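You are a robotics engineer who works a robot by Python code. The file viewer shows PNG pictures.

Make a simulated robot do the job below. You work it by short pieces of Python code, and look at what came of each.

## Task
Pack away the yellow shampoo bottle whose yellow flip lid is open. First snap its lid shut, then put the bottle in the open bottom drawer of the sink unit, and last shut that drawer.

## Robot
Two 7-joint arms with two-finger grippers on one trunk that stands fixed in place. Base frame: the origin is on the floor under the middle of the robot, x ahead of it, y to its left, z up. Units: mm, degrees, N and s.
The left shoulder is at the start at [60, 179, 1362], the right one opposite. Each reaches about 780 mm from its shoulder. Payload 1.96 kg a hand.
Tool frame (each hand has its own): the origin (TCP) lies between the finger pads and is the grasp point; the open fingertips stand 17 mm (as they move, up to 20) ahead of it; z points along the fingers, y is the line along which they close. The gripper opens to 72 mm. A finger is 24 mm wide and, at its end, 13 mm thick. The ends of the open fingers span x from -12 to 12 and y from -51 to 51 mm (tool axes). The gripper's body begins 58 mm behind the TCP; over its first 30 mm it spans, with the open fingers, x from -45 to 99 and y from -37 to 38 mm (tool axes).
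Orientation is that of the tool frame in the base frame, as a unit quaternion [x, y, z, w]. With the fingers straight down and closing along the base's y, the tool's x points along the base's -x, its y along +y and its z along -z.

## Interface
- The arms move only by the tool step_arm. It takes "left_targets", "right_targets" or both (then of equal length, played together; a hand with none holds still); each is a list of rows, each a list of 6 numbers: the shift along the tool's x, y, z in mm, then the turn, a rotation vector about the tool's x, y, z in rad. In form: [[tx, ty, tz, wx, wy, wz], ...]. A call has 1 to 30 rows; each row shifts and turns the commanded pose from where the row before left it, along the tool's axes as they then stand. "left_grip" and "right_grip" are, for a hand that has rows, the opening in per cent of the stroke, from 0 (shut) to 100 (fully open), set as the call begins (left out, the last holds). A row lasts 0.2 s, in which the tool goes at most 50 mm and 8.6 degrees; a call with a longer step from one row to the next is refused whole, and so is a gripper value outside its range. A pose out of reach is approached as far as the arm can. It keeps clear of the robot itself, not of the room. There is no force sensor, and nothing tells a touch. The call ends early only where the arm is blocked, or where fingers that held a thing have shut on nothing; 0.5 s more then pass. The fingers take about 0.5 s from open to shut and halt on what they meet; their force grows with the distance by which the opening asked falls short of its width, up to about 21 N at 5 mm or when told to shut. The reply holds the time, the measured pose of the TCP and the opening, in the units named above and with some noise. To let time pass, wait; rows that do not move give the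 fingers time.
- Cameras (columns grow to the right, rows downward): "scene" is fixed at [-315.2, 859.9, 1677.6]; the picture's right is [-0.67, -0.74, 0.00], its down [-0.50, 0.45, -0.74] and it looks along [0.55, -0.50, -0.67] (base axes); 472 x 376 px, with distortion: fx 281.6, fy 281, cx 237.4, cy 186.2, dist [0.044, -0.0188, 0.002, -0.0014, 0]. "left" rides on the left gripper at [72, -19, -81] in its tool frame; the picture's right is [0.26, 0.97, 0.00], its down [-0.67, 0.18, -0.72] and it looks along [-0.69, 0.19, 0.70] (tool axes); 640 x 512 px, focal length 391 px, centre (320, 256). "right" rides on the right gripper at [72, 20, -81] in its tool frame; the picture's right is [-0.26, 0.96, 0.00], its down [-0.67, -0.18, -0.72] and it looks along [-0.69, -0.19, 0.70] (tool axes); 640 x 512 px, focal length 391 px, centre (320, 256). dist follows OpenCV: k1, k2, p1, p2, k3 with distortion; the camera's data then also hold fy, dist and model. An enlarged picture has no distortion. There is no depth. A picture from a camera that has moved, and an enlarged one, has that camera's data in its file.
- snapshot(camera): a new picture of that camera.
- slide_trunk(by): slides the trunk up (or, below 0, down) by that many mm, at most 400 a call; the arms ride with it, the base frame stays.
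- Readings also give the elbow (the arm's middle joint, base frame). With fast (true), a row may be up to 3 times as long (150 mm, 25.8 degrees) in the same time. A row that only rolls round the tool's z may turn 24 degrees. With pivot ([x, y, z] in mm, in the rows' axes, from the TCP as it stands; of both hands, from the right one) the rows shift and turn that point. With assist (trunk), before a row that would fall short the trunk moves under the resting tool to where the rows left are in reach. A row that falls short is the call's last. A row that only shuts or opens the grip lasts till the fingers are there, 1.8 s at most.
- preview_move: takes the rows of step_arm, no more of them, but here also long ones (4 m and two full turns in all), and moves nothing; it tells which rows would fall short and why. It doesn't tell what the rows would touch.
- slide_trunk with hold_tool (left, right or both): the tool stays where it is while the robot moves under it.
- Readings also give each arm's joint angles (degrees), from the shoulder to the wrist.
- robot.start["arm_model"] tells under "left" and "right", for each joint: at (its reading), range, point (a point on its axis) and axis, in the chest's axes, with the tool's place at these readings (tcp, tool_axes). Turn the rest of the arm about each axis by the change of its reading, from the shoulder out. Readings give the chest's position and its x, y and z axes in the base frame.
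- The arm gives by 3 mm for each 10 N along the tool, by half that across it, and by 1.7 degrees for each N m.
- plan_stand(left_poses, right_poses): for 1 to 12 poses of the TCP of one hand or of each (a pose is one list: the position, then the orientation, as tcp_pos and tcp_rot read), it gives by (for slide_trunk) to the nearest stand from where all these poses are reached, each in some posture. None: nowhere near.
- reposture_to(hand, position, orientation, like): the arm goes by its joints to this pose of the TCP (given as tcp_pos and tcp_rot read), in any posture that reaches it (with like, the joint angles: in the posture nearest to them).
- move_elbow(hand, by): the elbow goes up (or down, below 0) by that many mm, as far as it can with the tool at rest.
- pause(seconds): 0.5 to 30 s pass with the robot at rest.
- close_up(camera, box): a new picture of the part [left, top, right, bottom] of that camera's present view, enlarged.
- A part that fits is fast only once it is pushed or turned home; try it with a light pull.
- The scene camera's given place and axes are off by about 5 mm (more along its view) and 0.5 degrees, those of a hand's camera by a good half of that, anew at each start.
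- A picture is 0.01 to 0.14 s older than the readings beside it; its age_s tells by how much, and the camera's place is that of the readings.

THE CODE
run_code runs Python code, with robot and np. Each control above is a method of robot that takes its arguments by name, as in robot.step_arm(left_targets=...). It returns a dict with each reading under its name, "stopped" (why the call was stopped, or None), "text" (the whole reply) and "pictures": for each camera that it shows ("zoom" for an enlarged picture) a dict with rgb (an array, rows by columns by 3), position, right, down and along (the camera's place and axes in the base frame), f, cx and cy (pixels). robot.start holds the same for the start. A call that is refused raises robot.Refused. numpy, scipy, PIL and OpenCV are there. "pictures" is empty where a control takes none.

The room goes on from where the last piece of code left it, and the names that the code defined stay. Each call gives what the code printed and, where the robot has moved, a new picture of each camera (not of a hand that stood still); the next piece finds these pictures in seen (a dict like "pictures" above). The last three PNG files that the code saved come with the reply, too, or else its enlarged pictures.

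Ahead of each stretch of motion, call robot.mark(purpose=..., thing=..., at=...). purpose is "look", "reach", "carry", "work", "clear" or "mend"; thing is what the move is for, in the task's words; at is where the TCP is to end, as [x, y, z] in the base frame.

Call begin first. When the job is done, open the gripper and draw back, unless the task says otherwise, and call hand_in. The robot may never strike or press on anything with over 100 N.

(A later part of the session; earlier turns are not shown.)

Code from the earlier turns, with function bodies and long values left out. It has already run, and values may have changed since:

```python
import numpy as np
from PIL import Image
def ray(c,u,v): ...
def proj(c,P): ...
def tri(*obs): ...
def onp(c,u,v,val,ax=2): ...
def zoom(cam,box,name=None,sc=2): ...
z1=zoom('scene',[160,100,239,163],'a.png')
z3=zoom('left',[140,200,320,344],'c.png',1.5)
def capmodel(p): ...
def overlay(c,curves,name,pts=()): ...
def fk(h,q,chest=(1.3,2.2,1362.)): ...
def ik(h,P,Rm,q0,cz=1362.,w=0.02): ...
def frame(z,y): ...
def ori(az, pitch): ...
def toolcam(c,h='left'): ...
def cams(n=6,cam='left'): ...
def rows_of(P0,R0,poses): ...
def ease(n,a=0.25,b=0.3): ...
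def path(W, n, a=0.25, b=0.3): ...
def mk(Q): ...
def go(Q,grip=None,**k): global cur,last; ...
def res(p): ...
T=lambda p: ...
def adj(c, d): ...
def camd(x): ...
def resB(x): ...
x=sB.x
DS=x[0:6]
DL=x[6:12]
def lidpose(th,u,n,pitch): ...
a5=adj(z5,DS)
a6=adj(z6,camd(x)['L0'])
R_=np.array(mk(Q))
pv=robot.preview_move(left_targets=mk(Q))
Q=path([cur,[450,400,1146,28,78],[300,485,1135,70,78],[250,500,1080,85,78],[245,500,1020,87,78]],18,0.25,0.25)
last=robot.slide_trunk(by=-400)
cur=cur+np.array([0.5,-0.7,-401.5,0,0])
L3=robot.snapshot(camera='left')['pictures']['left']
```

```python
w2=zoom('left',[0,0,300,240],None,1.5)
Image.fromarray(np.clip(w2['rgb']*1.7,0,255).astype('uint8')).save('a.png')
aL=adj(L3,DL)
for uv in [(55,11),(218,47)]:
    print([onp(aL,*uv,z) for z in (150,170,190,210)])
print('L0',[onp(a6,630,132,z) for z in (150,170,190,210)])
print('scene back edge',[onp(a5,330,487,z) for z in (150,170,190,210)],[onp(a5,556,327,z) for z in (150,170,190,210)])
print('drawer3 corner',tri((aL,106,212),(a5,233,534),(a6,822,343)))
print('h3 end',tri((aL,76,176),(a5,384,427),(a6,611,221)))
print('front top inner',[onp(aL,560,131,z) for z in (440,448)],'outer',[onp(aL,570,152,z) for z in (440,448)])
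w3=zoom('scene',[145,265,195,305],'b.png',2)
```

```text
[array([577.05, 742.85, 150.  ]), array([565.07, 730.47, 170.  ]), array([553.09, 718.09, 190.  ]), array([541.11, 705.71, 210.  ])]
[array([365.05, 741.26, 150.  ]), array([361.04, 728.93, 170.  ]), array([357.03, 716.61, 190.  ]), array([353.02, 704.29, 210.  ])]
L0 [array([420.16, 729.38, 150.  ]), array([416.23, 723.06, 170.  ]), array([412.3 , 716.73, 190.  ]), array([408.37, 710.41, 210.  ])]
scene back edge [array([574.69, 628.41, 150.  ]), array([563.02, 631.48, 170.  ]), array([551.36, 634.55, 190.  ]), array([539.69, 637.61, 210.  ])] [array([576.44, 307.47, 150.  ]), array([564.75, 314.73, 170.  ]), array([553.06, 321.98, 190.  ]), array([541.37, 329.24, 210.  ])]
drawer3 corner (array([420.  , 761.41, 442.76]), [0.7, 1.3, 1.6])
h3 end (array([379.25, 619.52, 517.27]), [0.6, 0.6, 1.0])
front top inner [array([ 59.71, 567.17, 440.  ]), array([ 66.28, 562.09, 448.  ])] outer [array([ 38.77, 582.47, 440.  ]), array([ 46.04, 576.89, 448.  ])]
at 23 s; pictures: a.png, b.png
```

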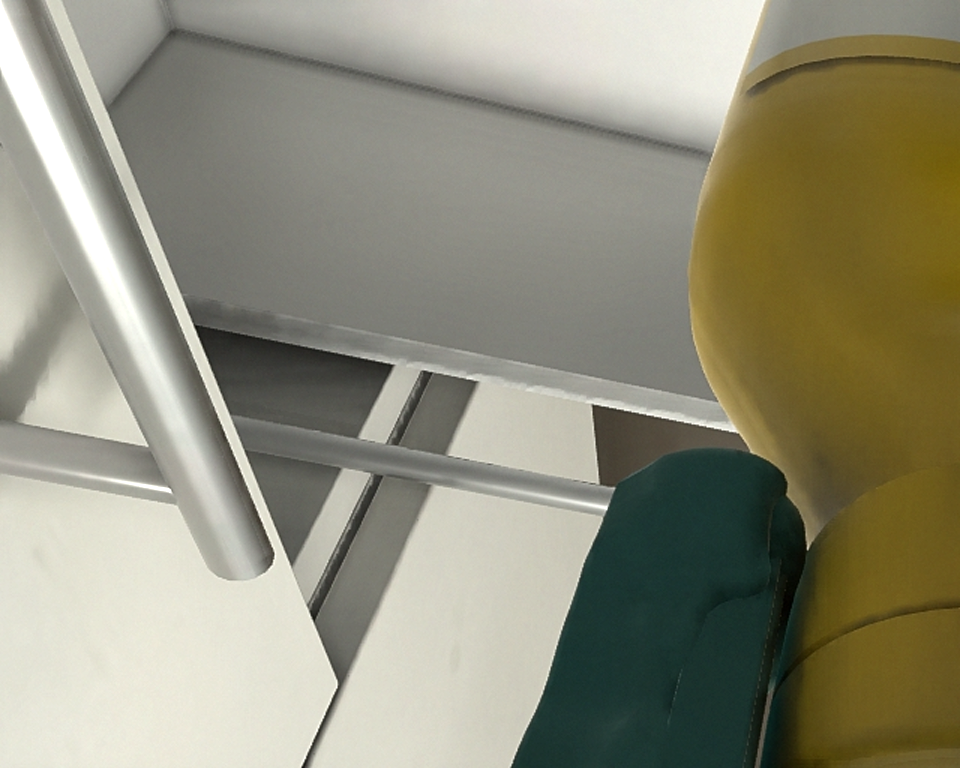

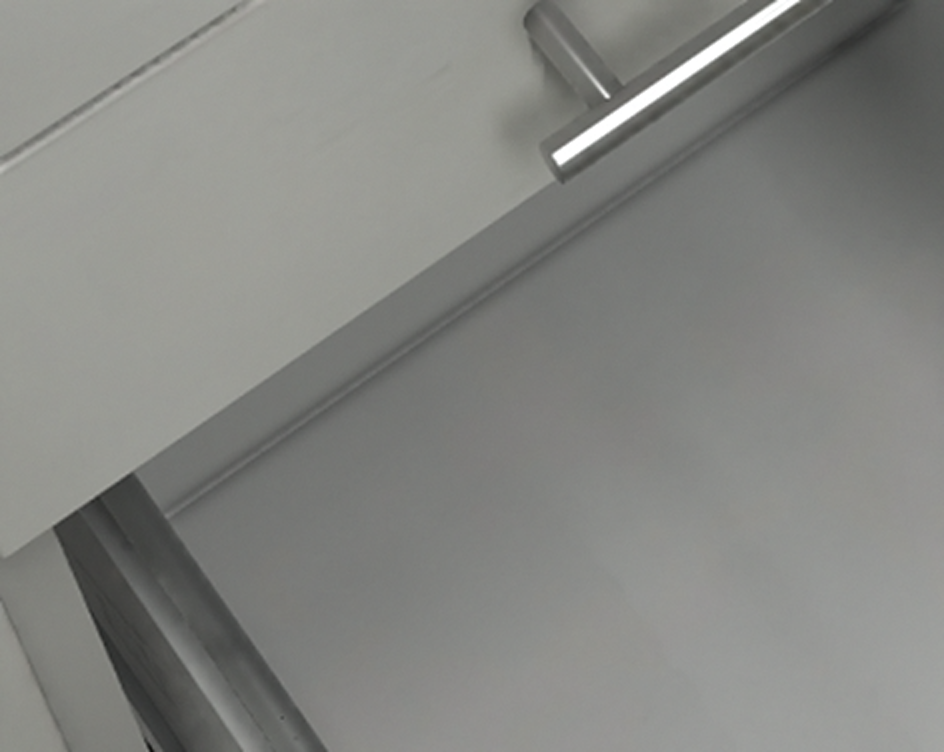

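```python
cur=np.array([245.3,498.6,618.2,87,78.])
Q=path([cur,[245.3,498.6,402,87,78]],8,0.3,0.4)
pv=robot.preview_move(left_targets=mk(np.vstack([Q,[[245.3,498.6,360,87,78]]])));print(pv['text'])
if 'every row' in pv['text']:
    go(Q);print(last['left_elbow'])
    w4=zoom('left',[0,0,300,240],None,1.5)
    Image.fromarray(np.clip(w4['rgb']*1.5,0,255).astype('uint8')).save('a.png')
    w5=zoom('scene',[185,255,265,319],'b.png',2)
    w6=zoom('left',[380,0,640,300],None,1.5)
    Image.fromarray(np.clip(w6['rgb']*1.5,0,255).astype('uint8')).save('c.png')
```

```text
every row is in reach
stopped None t 25.8 cmd [245.3 498.6 402.   87.   78. ] meas [244.7, 500.6, 401.5] roterr [-0.06  0.08 -0.09] w 40.6 q [53.8, 97.3, -3.3, 75.9, 45.6, -4.7, -11.9] chest [1.6, 2.1, 961.4]
[213.6, 389.7, 890.0]
at 26 s; pictures: scene, left, a.png, b.png, c.png
```

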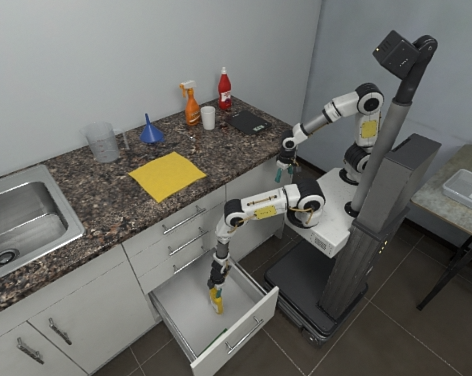

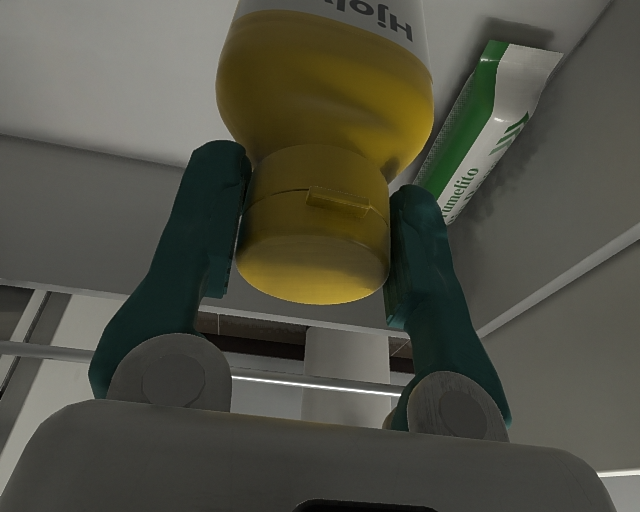

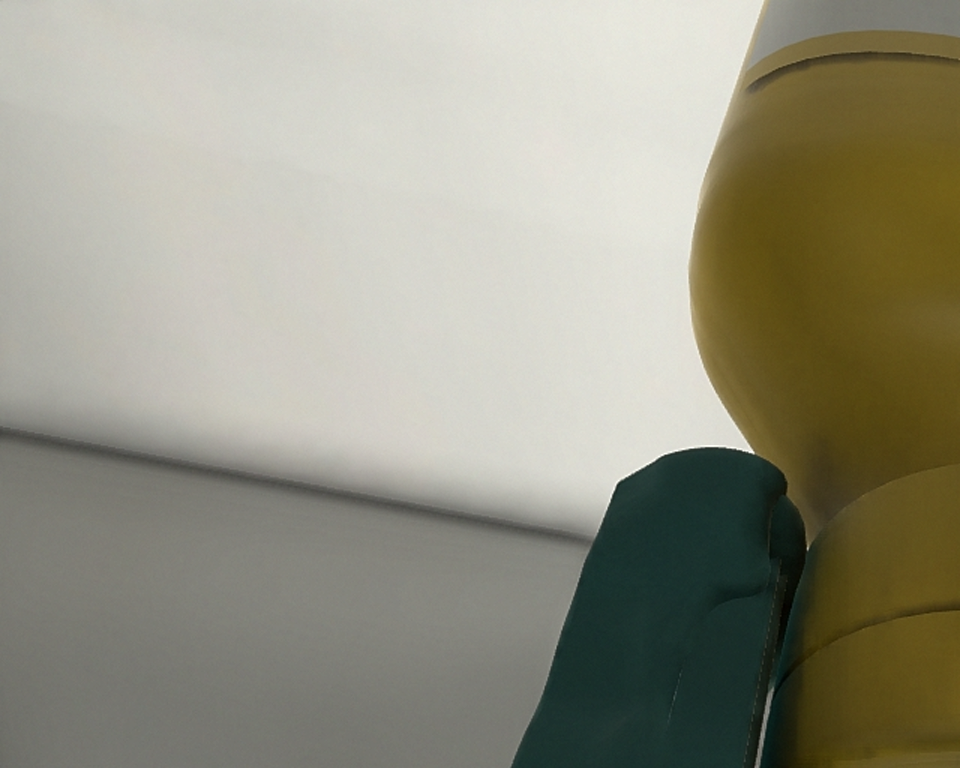

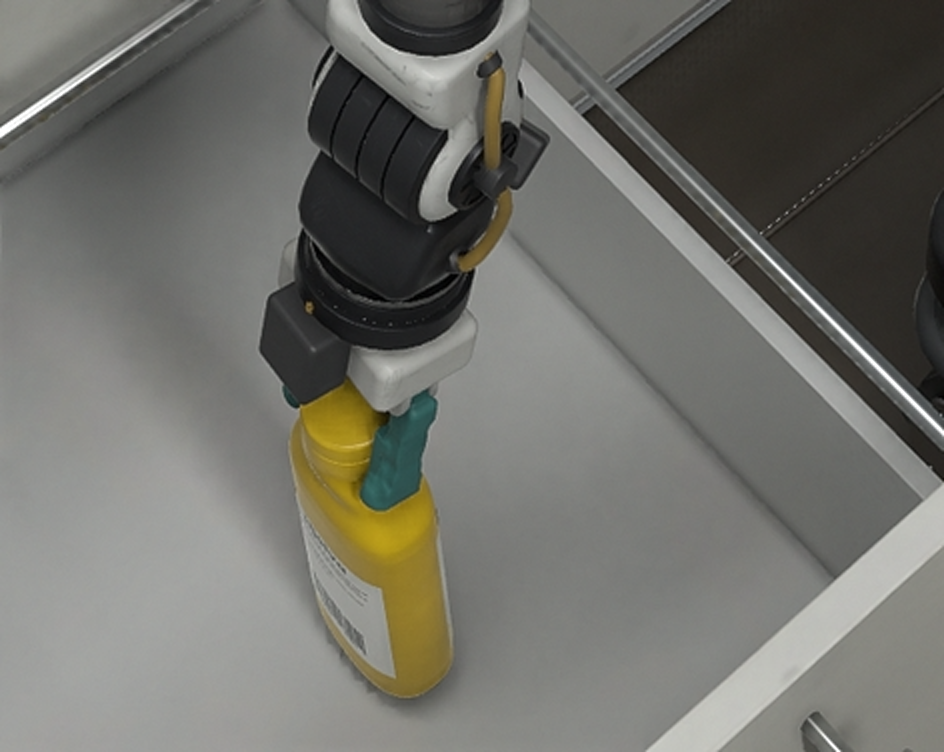

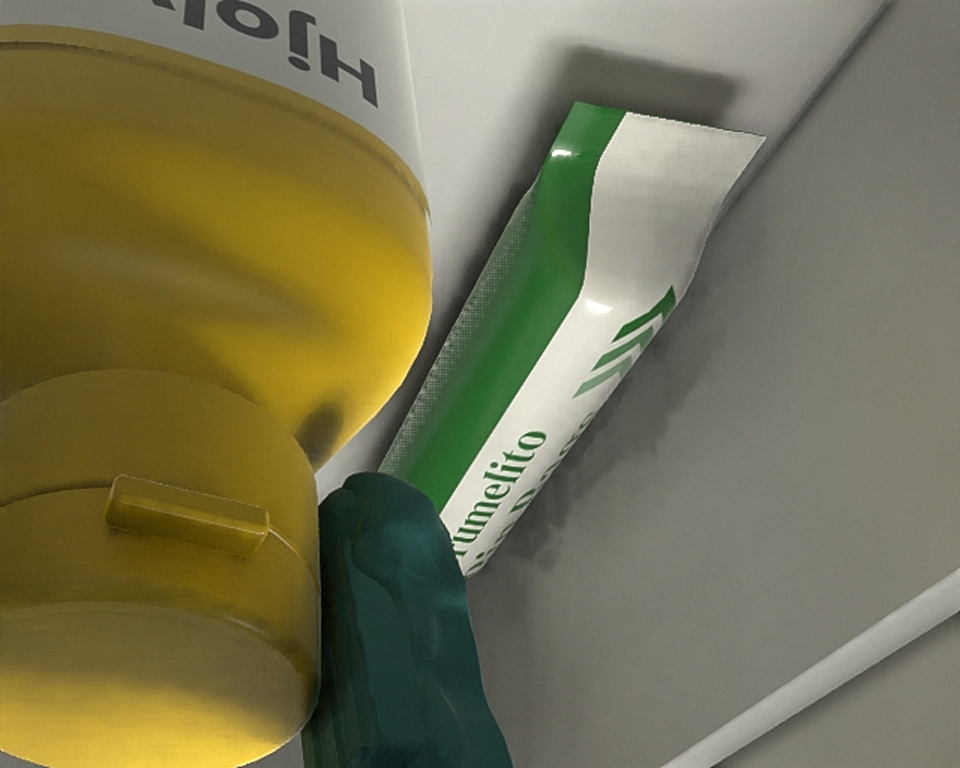

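```python
A2=adj(w2,DL);A4=adj(w4,DL)
for z in (170,180,190,200):
    print(z,onp(A2,700,152,z),onp(A2,450,96,z),onp(A4,10,432,z),onp(A4,580,538,z))
print('bottle bottom',onp(adj(w5,DS),412,697,212,0))
print('counter by bottle base',[onp(adj(z1,DS),460,693,x_,0) for x_ in (566,569)],[onp(adj(z3,camd(x)['L0']),400,85,x_,0) for x_ in (566,569)])
```

```text
170 [360.18 729.34 170.  ] [460.8  729.75 170.  ] [530.9  737.46 170.  ] [358.96 738.65 170.  ]
180 [358.19 723.17 180.  ] [456.84 723.58 180.  ] [521.68 726.48 180.  ] [355.58 727.63 180.  ]
190 [356.2 717.  190. ] [452.89 717.4  190.  ] [512.45 715.51 190.  ] [352.21 716.61 190.  ]
200 [354.21 710.83 200.  ] [448.94 711.22 200.  ] [503.22 704.53 200.  ] [348.83 705.6  200.  ]
bottle bottom [212.   504.4  205.22]
counter by bottle base [array([566.  , 311.26, 914.11]), array([569.  , 309.39, 911.5 ])] [array([566.  , 304.26, 911.88]), array([569.  , 303.86, 908.53])]
at 26 s; pictures: none, as the robot has not moved
```

```python
go(np.array([np.r_[cur[:2],z,87,78] for z in (396,387,381,378,375.5)]))
w5=zoom('scene',[185,260,265,324],'b.png',2)
c=robot.snapshot(camera='left')['pictures']['left']
print('tcp from cam',c['position']-ori(*cur[3:])@np.array([72,-19,-81]))
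```

```text
stopped None t 27.2 cmd [245.3 498.6 375.5  87.   78. ] meas [245.9, 500.5, 379.1] roterr [ 0.02 -0.   -0.1 ] w 40.6 q [51.5, 103.0, -5.8, 68.7, 47.6, -2.2, -10.5] chest [0.2, 0.5, 961.5]
tcp from cam [246.69 501.24 377.74]
at 27 s; pictures: scene, left, b.png
```

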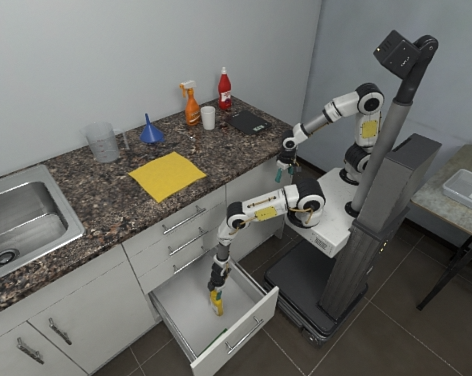

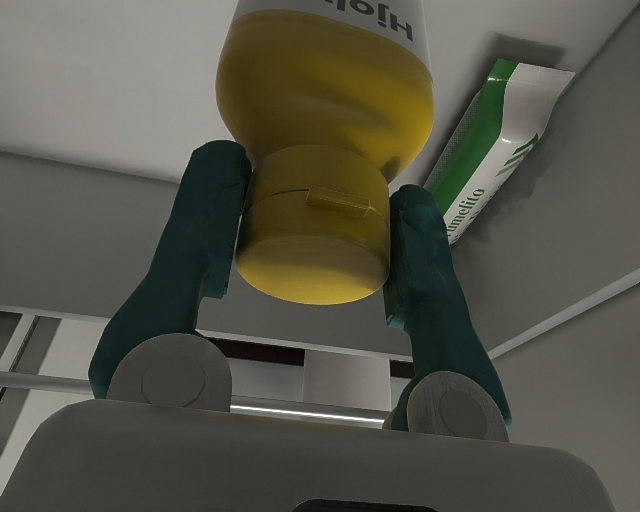

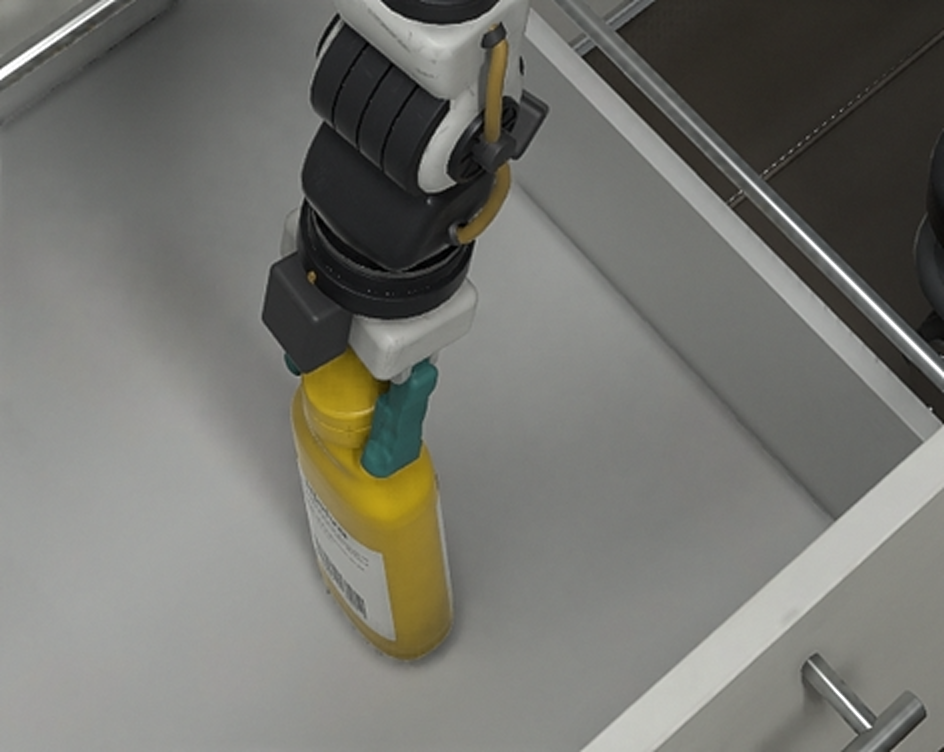

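```python
robot.mark(purpose='clear',thing='yellow shampoo bottle',at=[240,497,432])
go(np.array([cur+[0,0,2,0,0]]*4),grip=90)
print(last['left_grip_width'])
if last['left_grip_width']>58:
    go(np.array([cur+[0,0,10,0,0],cur+[0,0,28,0,0],cur+[-2,-1,45,0,0],cur+[-6,-2,55,0,0]]))
w5=zoom('scene',[185,260,265,324],'b.png',2)
w6=zoom('left',[180,0,500,256],None,1.5)
Image.fromarray(np.clip(w6['rgb']*1.4,0,255).astype('uint8')).save('c.png')
QA=path([cur,[190,495,480,68,74],[70,488,497,28,66],[-25,482,480,5,61],[-45,480,430,0,60]],17,0.2,0.25)
R_=np.array(mk(QA));print(np.linalg.norm(R_[:,:3],axis=1).max(),np.degrees(np.linalg.norm(R_[:,3:],axis=1).max()))
print(robot.preview_move(left_targets=mk(np.vstack([QA,[[-35,480,385,0,60],[100,480,383,0,60],[250,480,383,0,60],[375,480,383,0,60]]])))['text'])
```

```text
stopped None t 28.1 cmd [245.3 498.6 377.5  87.   78. ] meas [244.0, 500.0, 376.9] roterr [-0.06  0.08 -0.09] w 64.2 q [51.5, 103.3, -5.9, 68.4, 47.6, -2.2, -10.4] chest [1.5, 1.2, 961.7]
64.2
stopped None t 29.5 cmd [239.3 496.6 432.5  87.   78. ] meas [239.2, 497.5, 432.6] roterr [ 0.02 -0.   -0.1 ] w 64.2 q [56.6, 90.0, -0.9, 85.2, 42.3, -7.8, -12.1] chest [1.5, 1.3, 961.8]
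29.346853813564387 8.132926721881297
every row is in reach
at 29 s; pictures: scene, left, b.png, c.png
```

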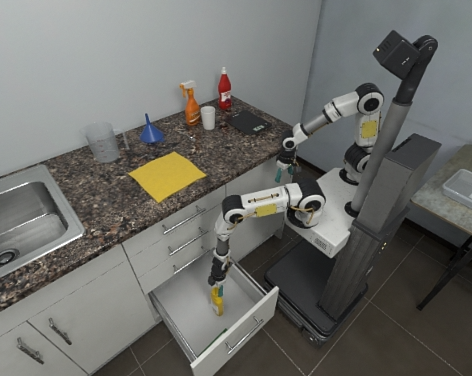

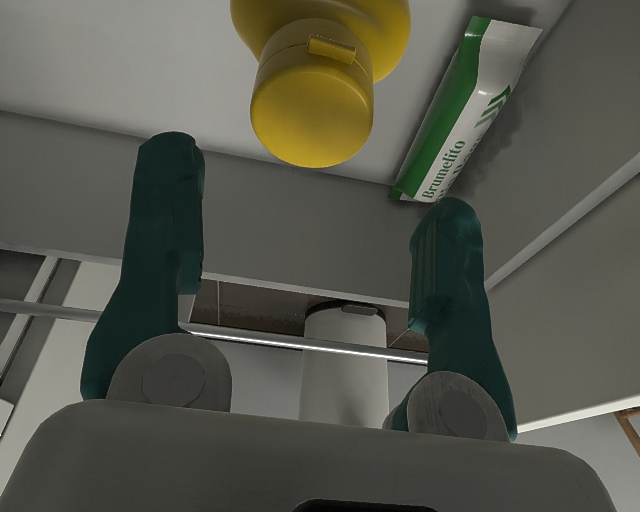

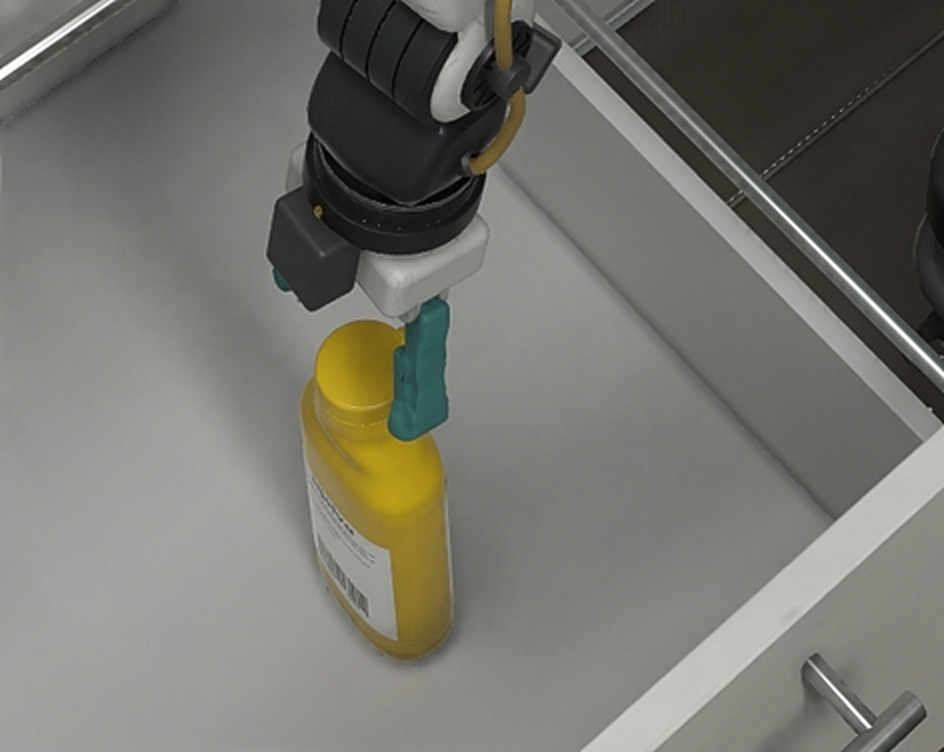

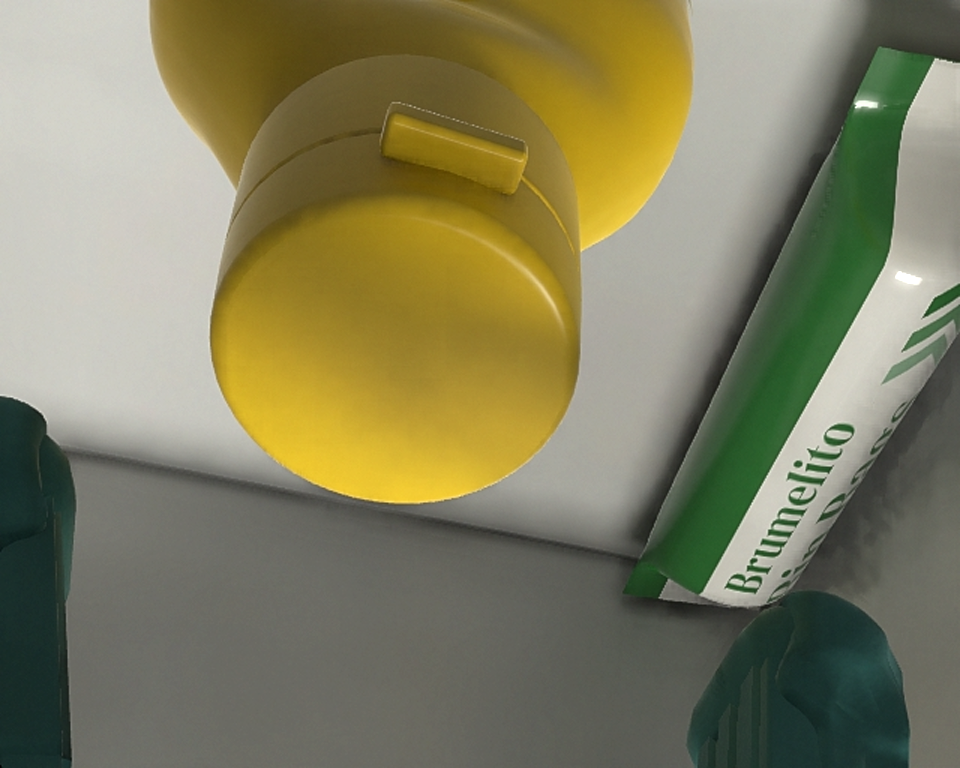

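```python
QA=path([cur,[190,495,480,68,74],[70,488,497,28,66],[-25,482,478,5,61],[-47,480,430,0,60],[-45,480,395,0,60]],19,0.2,0.25)
R_=np.array(mk(QA));print(np.linalg.norm(R_[:,:3],axis=1).max(),np.degrees(np.linalg.norm(R_[:,3:],axis=1).max()))
robot.mark(purpose='reach',thing='handle of the bottom drawer',at=[-45,480,395])
go(QA,grip=0);print(last['left_elbow'])
v1=zoom('scene',[190,270,310,376],'b.png',2)
L4=robot.snapshot(camera='left')['pictures']['left']
```

```text
30.297361962987623 7.849216982221941
stopped None t 33.8 cmd [-45. 480. 395.   0.  60.] meas [-44.6, 481.4, 394.7] roterr [-0.25  0.09  0.05] w 0.0 q [114.7, 106.9, -10.8, 59.6, -120.3, -44.9, 12.4] chest [-0.1, 1.8, 961.0]
[-53.4, 403.3, 851.7]
at 34 s; pictures: scene, left, b.png
```

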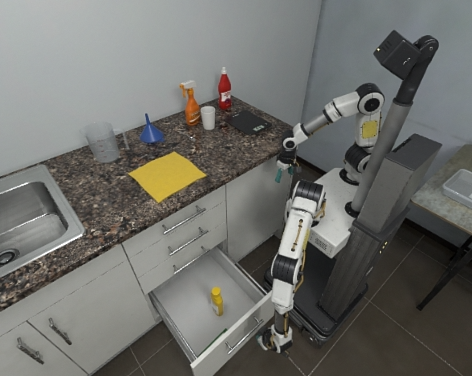

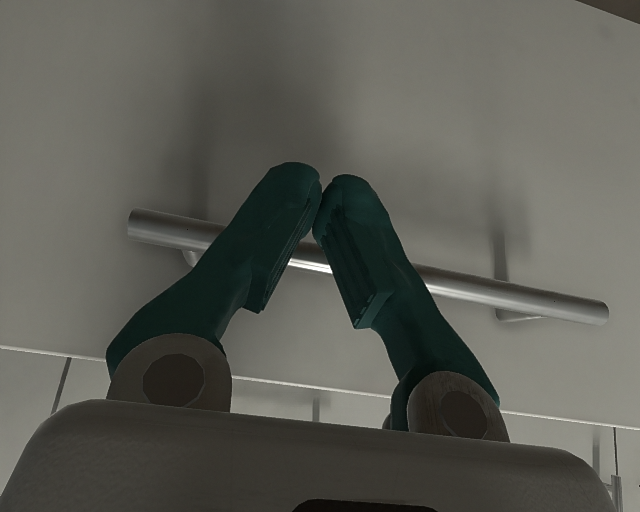

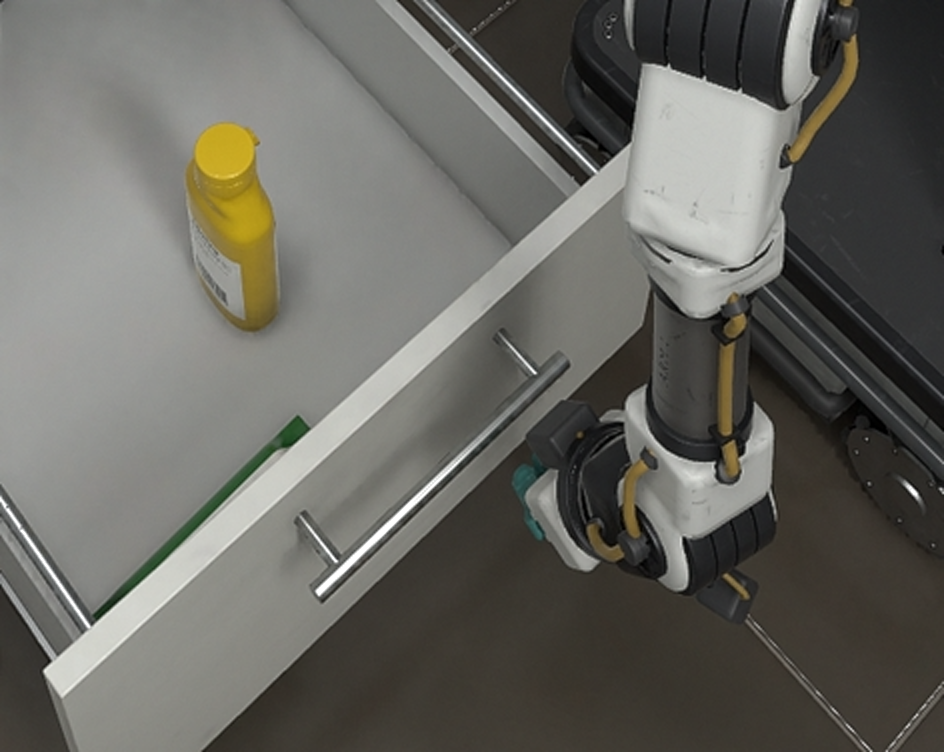

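```python
aL=adj(L4,DL);av=adj(v1,DS)
print(tri((aL,130,224),(av,564,359)),tri((aL,606,314),(av,317,593)))
print('panel top',onp(aL,320,389,38,0))
def intool(c,P,R):
    c=dict(c);c['position']=R.T@(c['position']-P)
    for k in ('right','down','along'):c[k]=R.T@c[k]
    return c
t1=intool(av,np.array([-44.8,481,394.8]),ori(0,60));t2=intool(adj(w5,DS),np.array([239.2,497.5,432.5]),ori(87,78))
print('box centre',tri((t1,561,435),(t2,312,255)))
print('box top corner',tri((t1,552,437),(t2,312,258)))
```

```text
(array([  0.71, 421.2 , 389.52]), [0.2, 0.2]) (array([ -0.92, 621.53, 390.73]), [2.6, 2.6])
panel top [ 38.   507.36 439.32]
box centre (array([-38.95,   3.66, -79.9 ]), [0.6, 0.6])
box top corner (array([-46.34,  12.56, -93.75]), [0.1, 0.1])
at 34 s; pictures: none, as the robot has not moved
```

```python
cur=cur+np.array([0.2,1,-0.2,0,0])
Q0=np.array([[-41,481,391,0,58],[-34,481,384,0,55],[-26,481,380,0,53.3],[-18,481,379.2,0,53],[-11,481,379.2,0,53]])
v=np.array([8,11,14,17]+[19.5]*14+[17,14,11,8,6,4,3],float);v*=377/v.sum()
Q=np.vstack([Q0,[[-11+s_,481,379.2,0,53] for s_ in np.cumsum(v)]]);print(len(Q),v.max())
pv=robot.preview_move(left_targets=mk(Q));print(pv['text'])
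if 'every row' in pv['text']:
    robot.mark(purpose='work',thing='bottom drawer',at=[366,481,379])
    go(Q);print(last['left_elbow'])
    v2=zoom('scene',[135,225,255,330],'a.png',2)
    v3=zoom('scene',[138,278,186,326],'b.png',2)
```

```text
30 19.045336787564768
every row is in reach
stopped None t 40.4 cmd [366.  481.  379.2   0.   53. ] meas [367.2, 481.0, 378.6] roterr [-0.07  0.28 -0.15] w 0.0 q [70.0, 116.4, 18.9, 48.1, -109.3, -20.5, 31.9] chest [1.3, 1.6, 961.4]
[146.9, 387.4, 816.1]
at 41 s; pictures: scene, left, a.png, b.png
```

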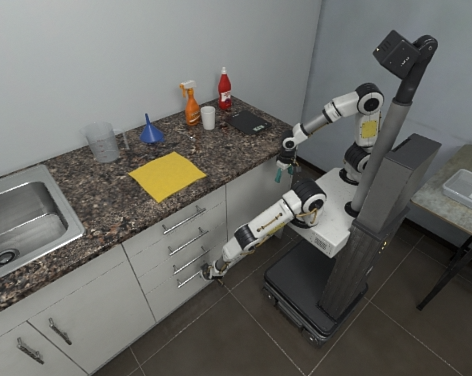

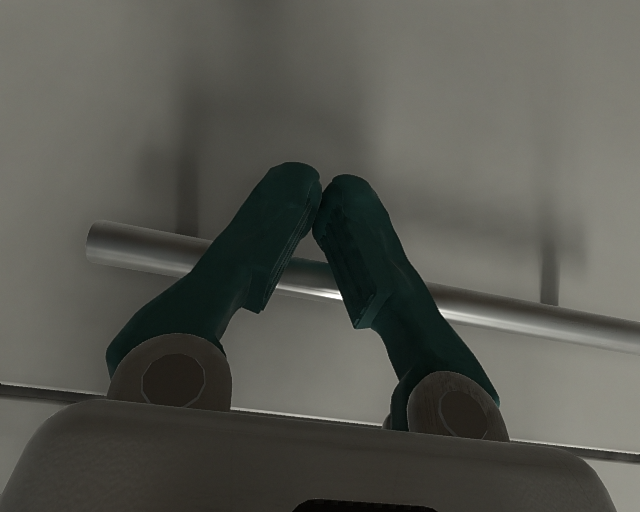

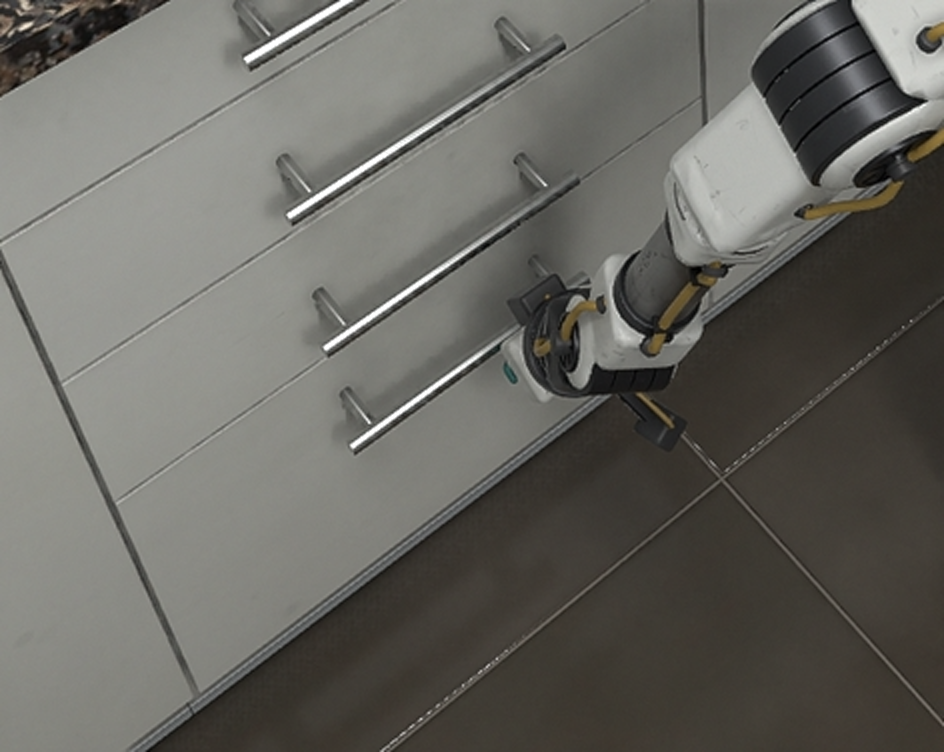

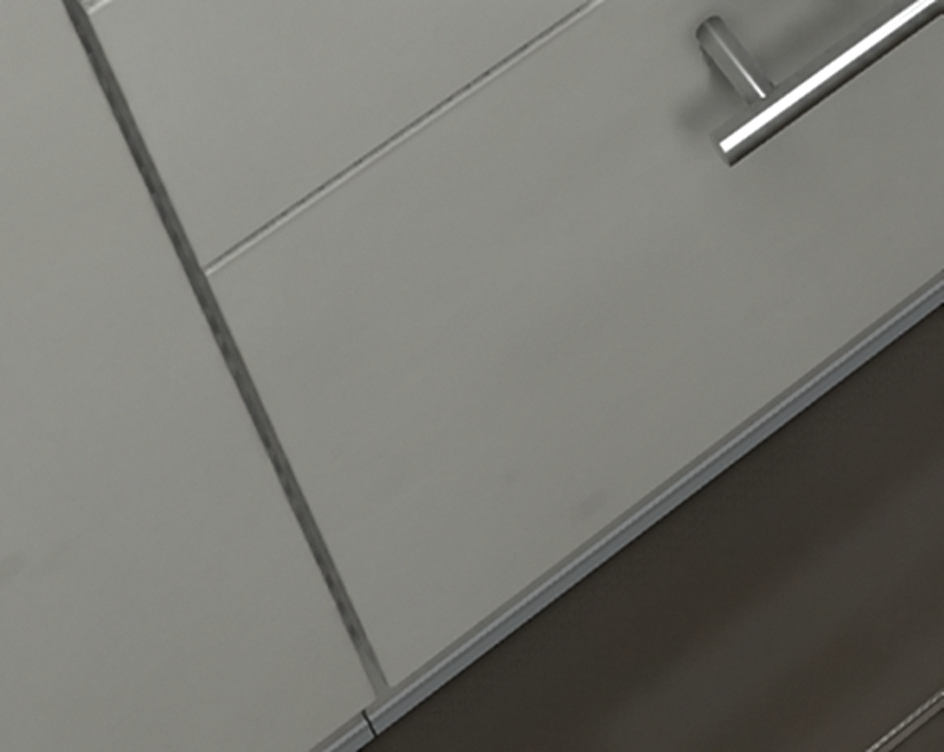

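```python
robot.mark(purpose='clear',thing='bottom drawer',at=[235,470,465])
go(path([cur,[320,479,395,0,54],[235,470,465,0,63]],7,0.2,0.4),grip=100)
v2=zoom('scene',[110,175,270,335],'a.png',2)
v3=zoom('scene',[70,55,290,215],'b.png',2)
v4=zoom('scene',[138,278,186,326],'c.png',2)
```

```text
stopped None t 42.4 cmd [235. 470. 465.   0.  63.] meas [235.9, 470.1, 464.6] roterr [ 0.05  0.07 -0.22] w 71.5 q [109.2, 96.5, 31.1, 94.5, -107.8, 5.9, -2.1] chest [0.8, 1.7, 961.6]
at 42 s; pictures: scene, left, a.png, b.png, c.png
```

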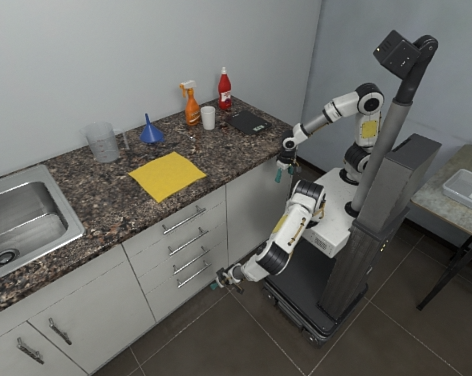

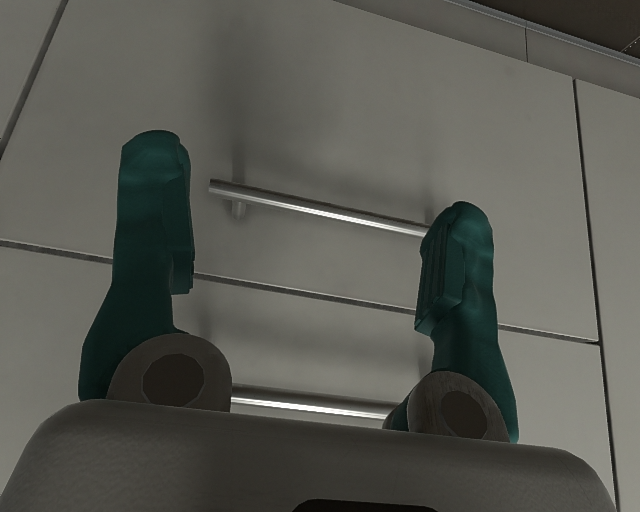

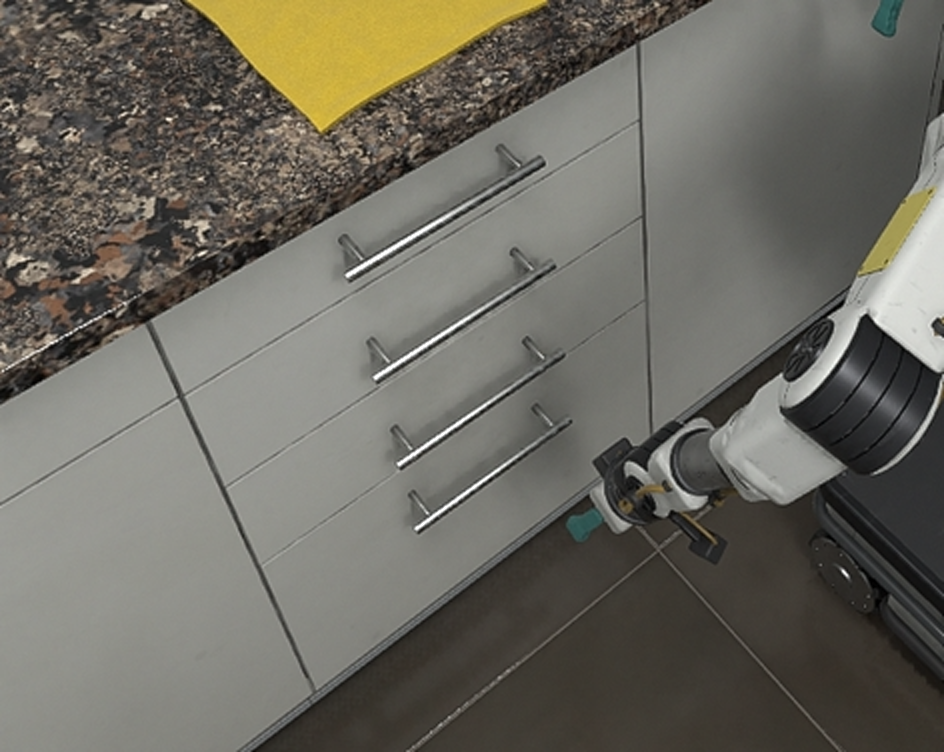

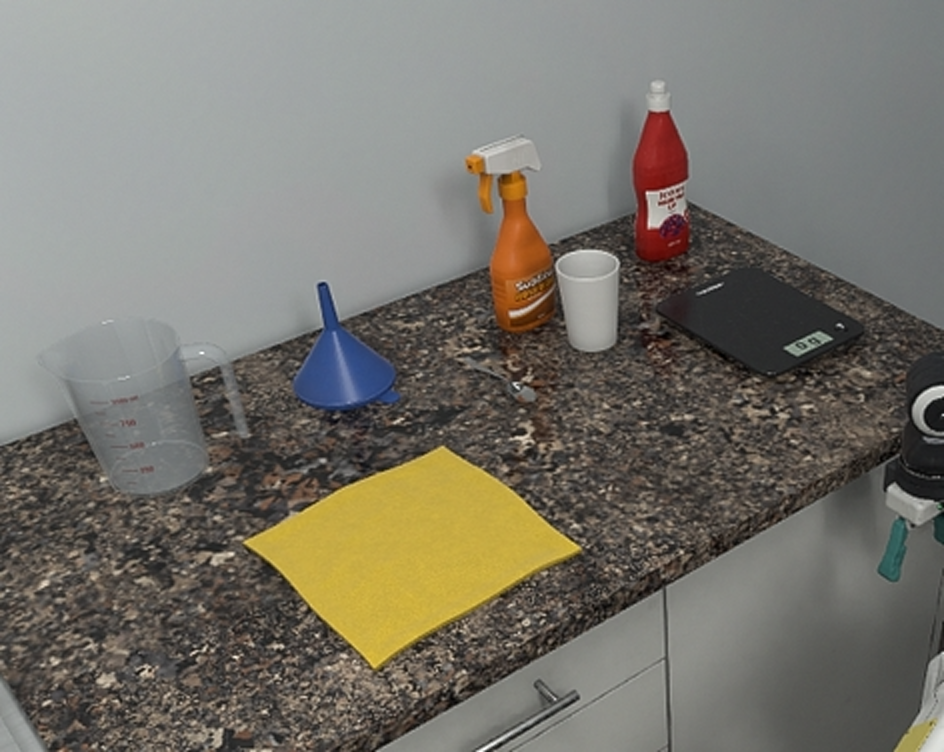

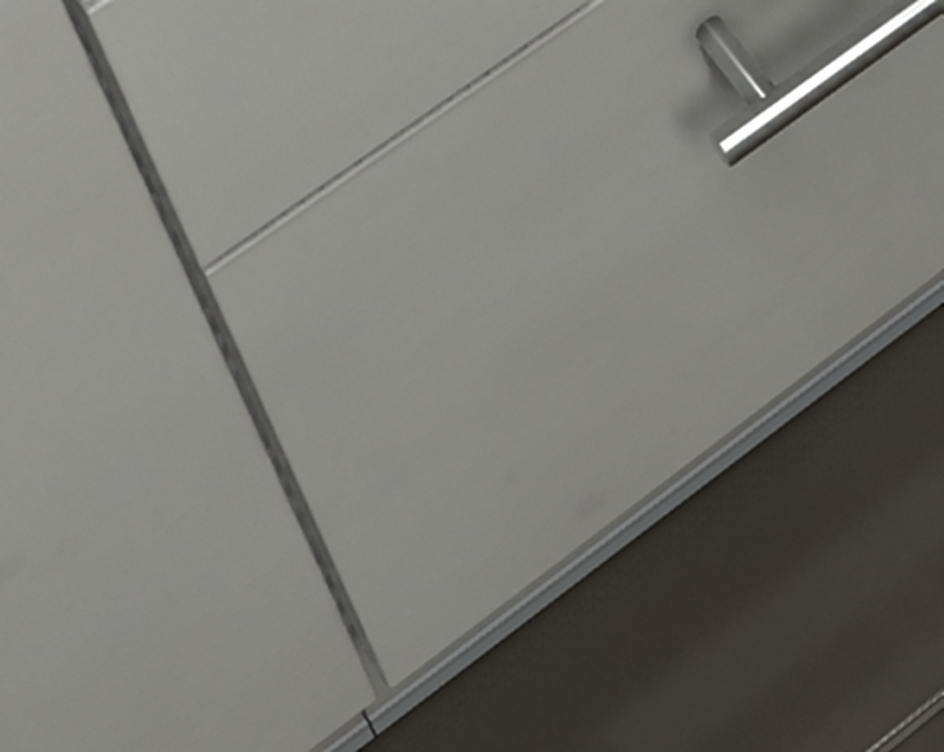

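Request:
hand_in()

```text
Handed in.
```

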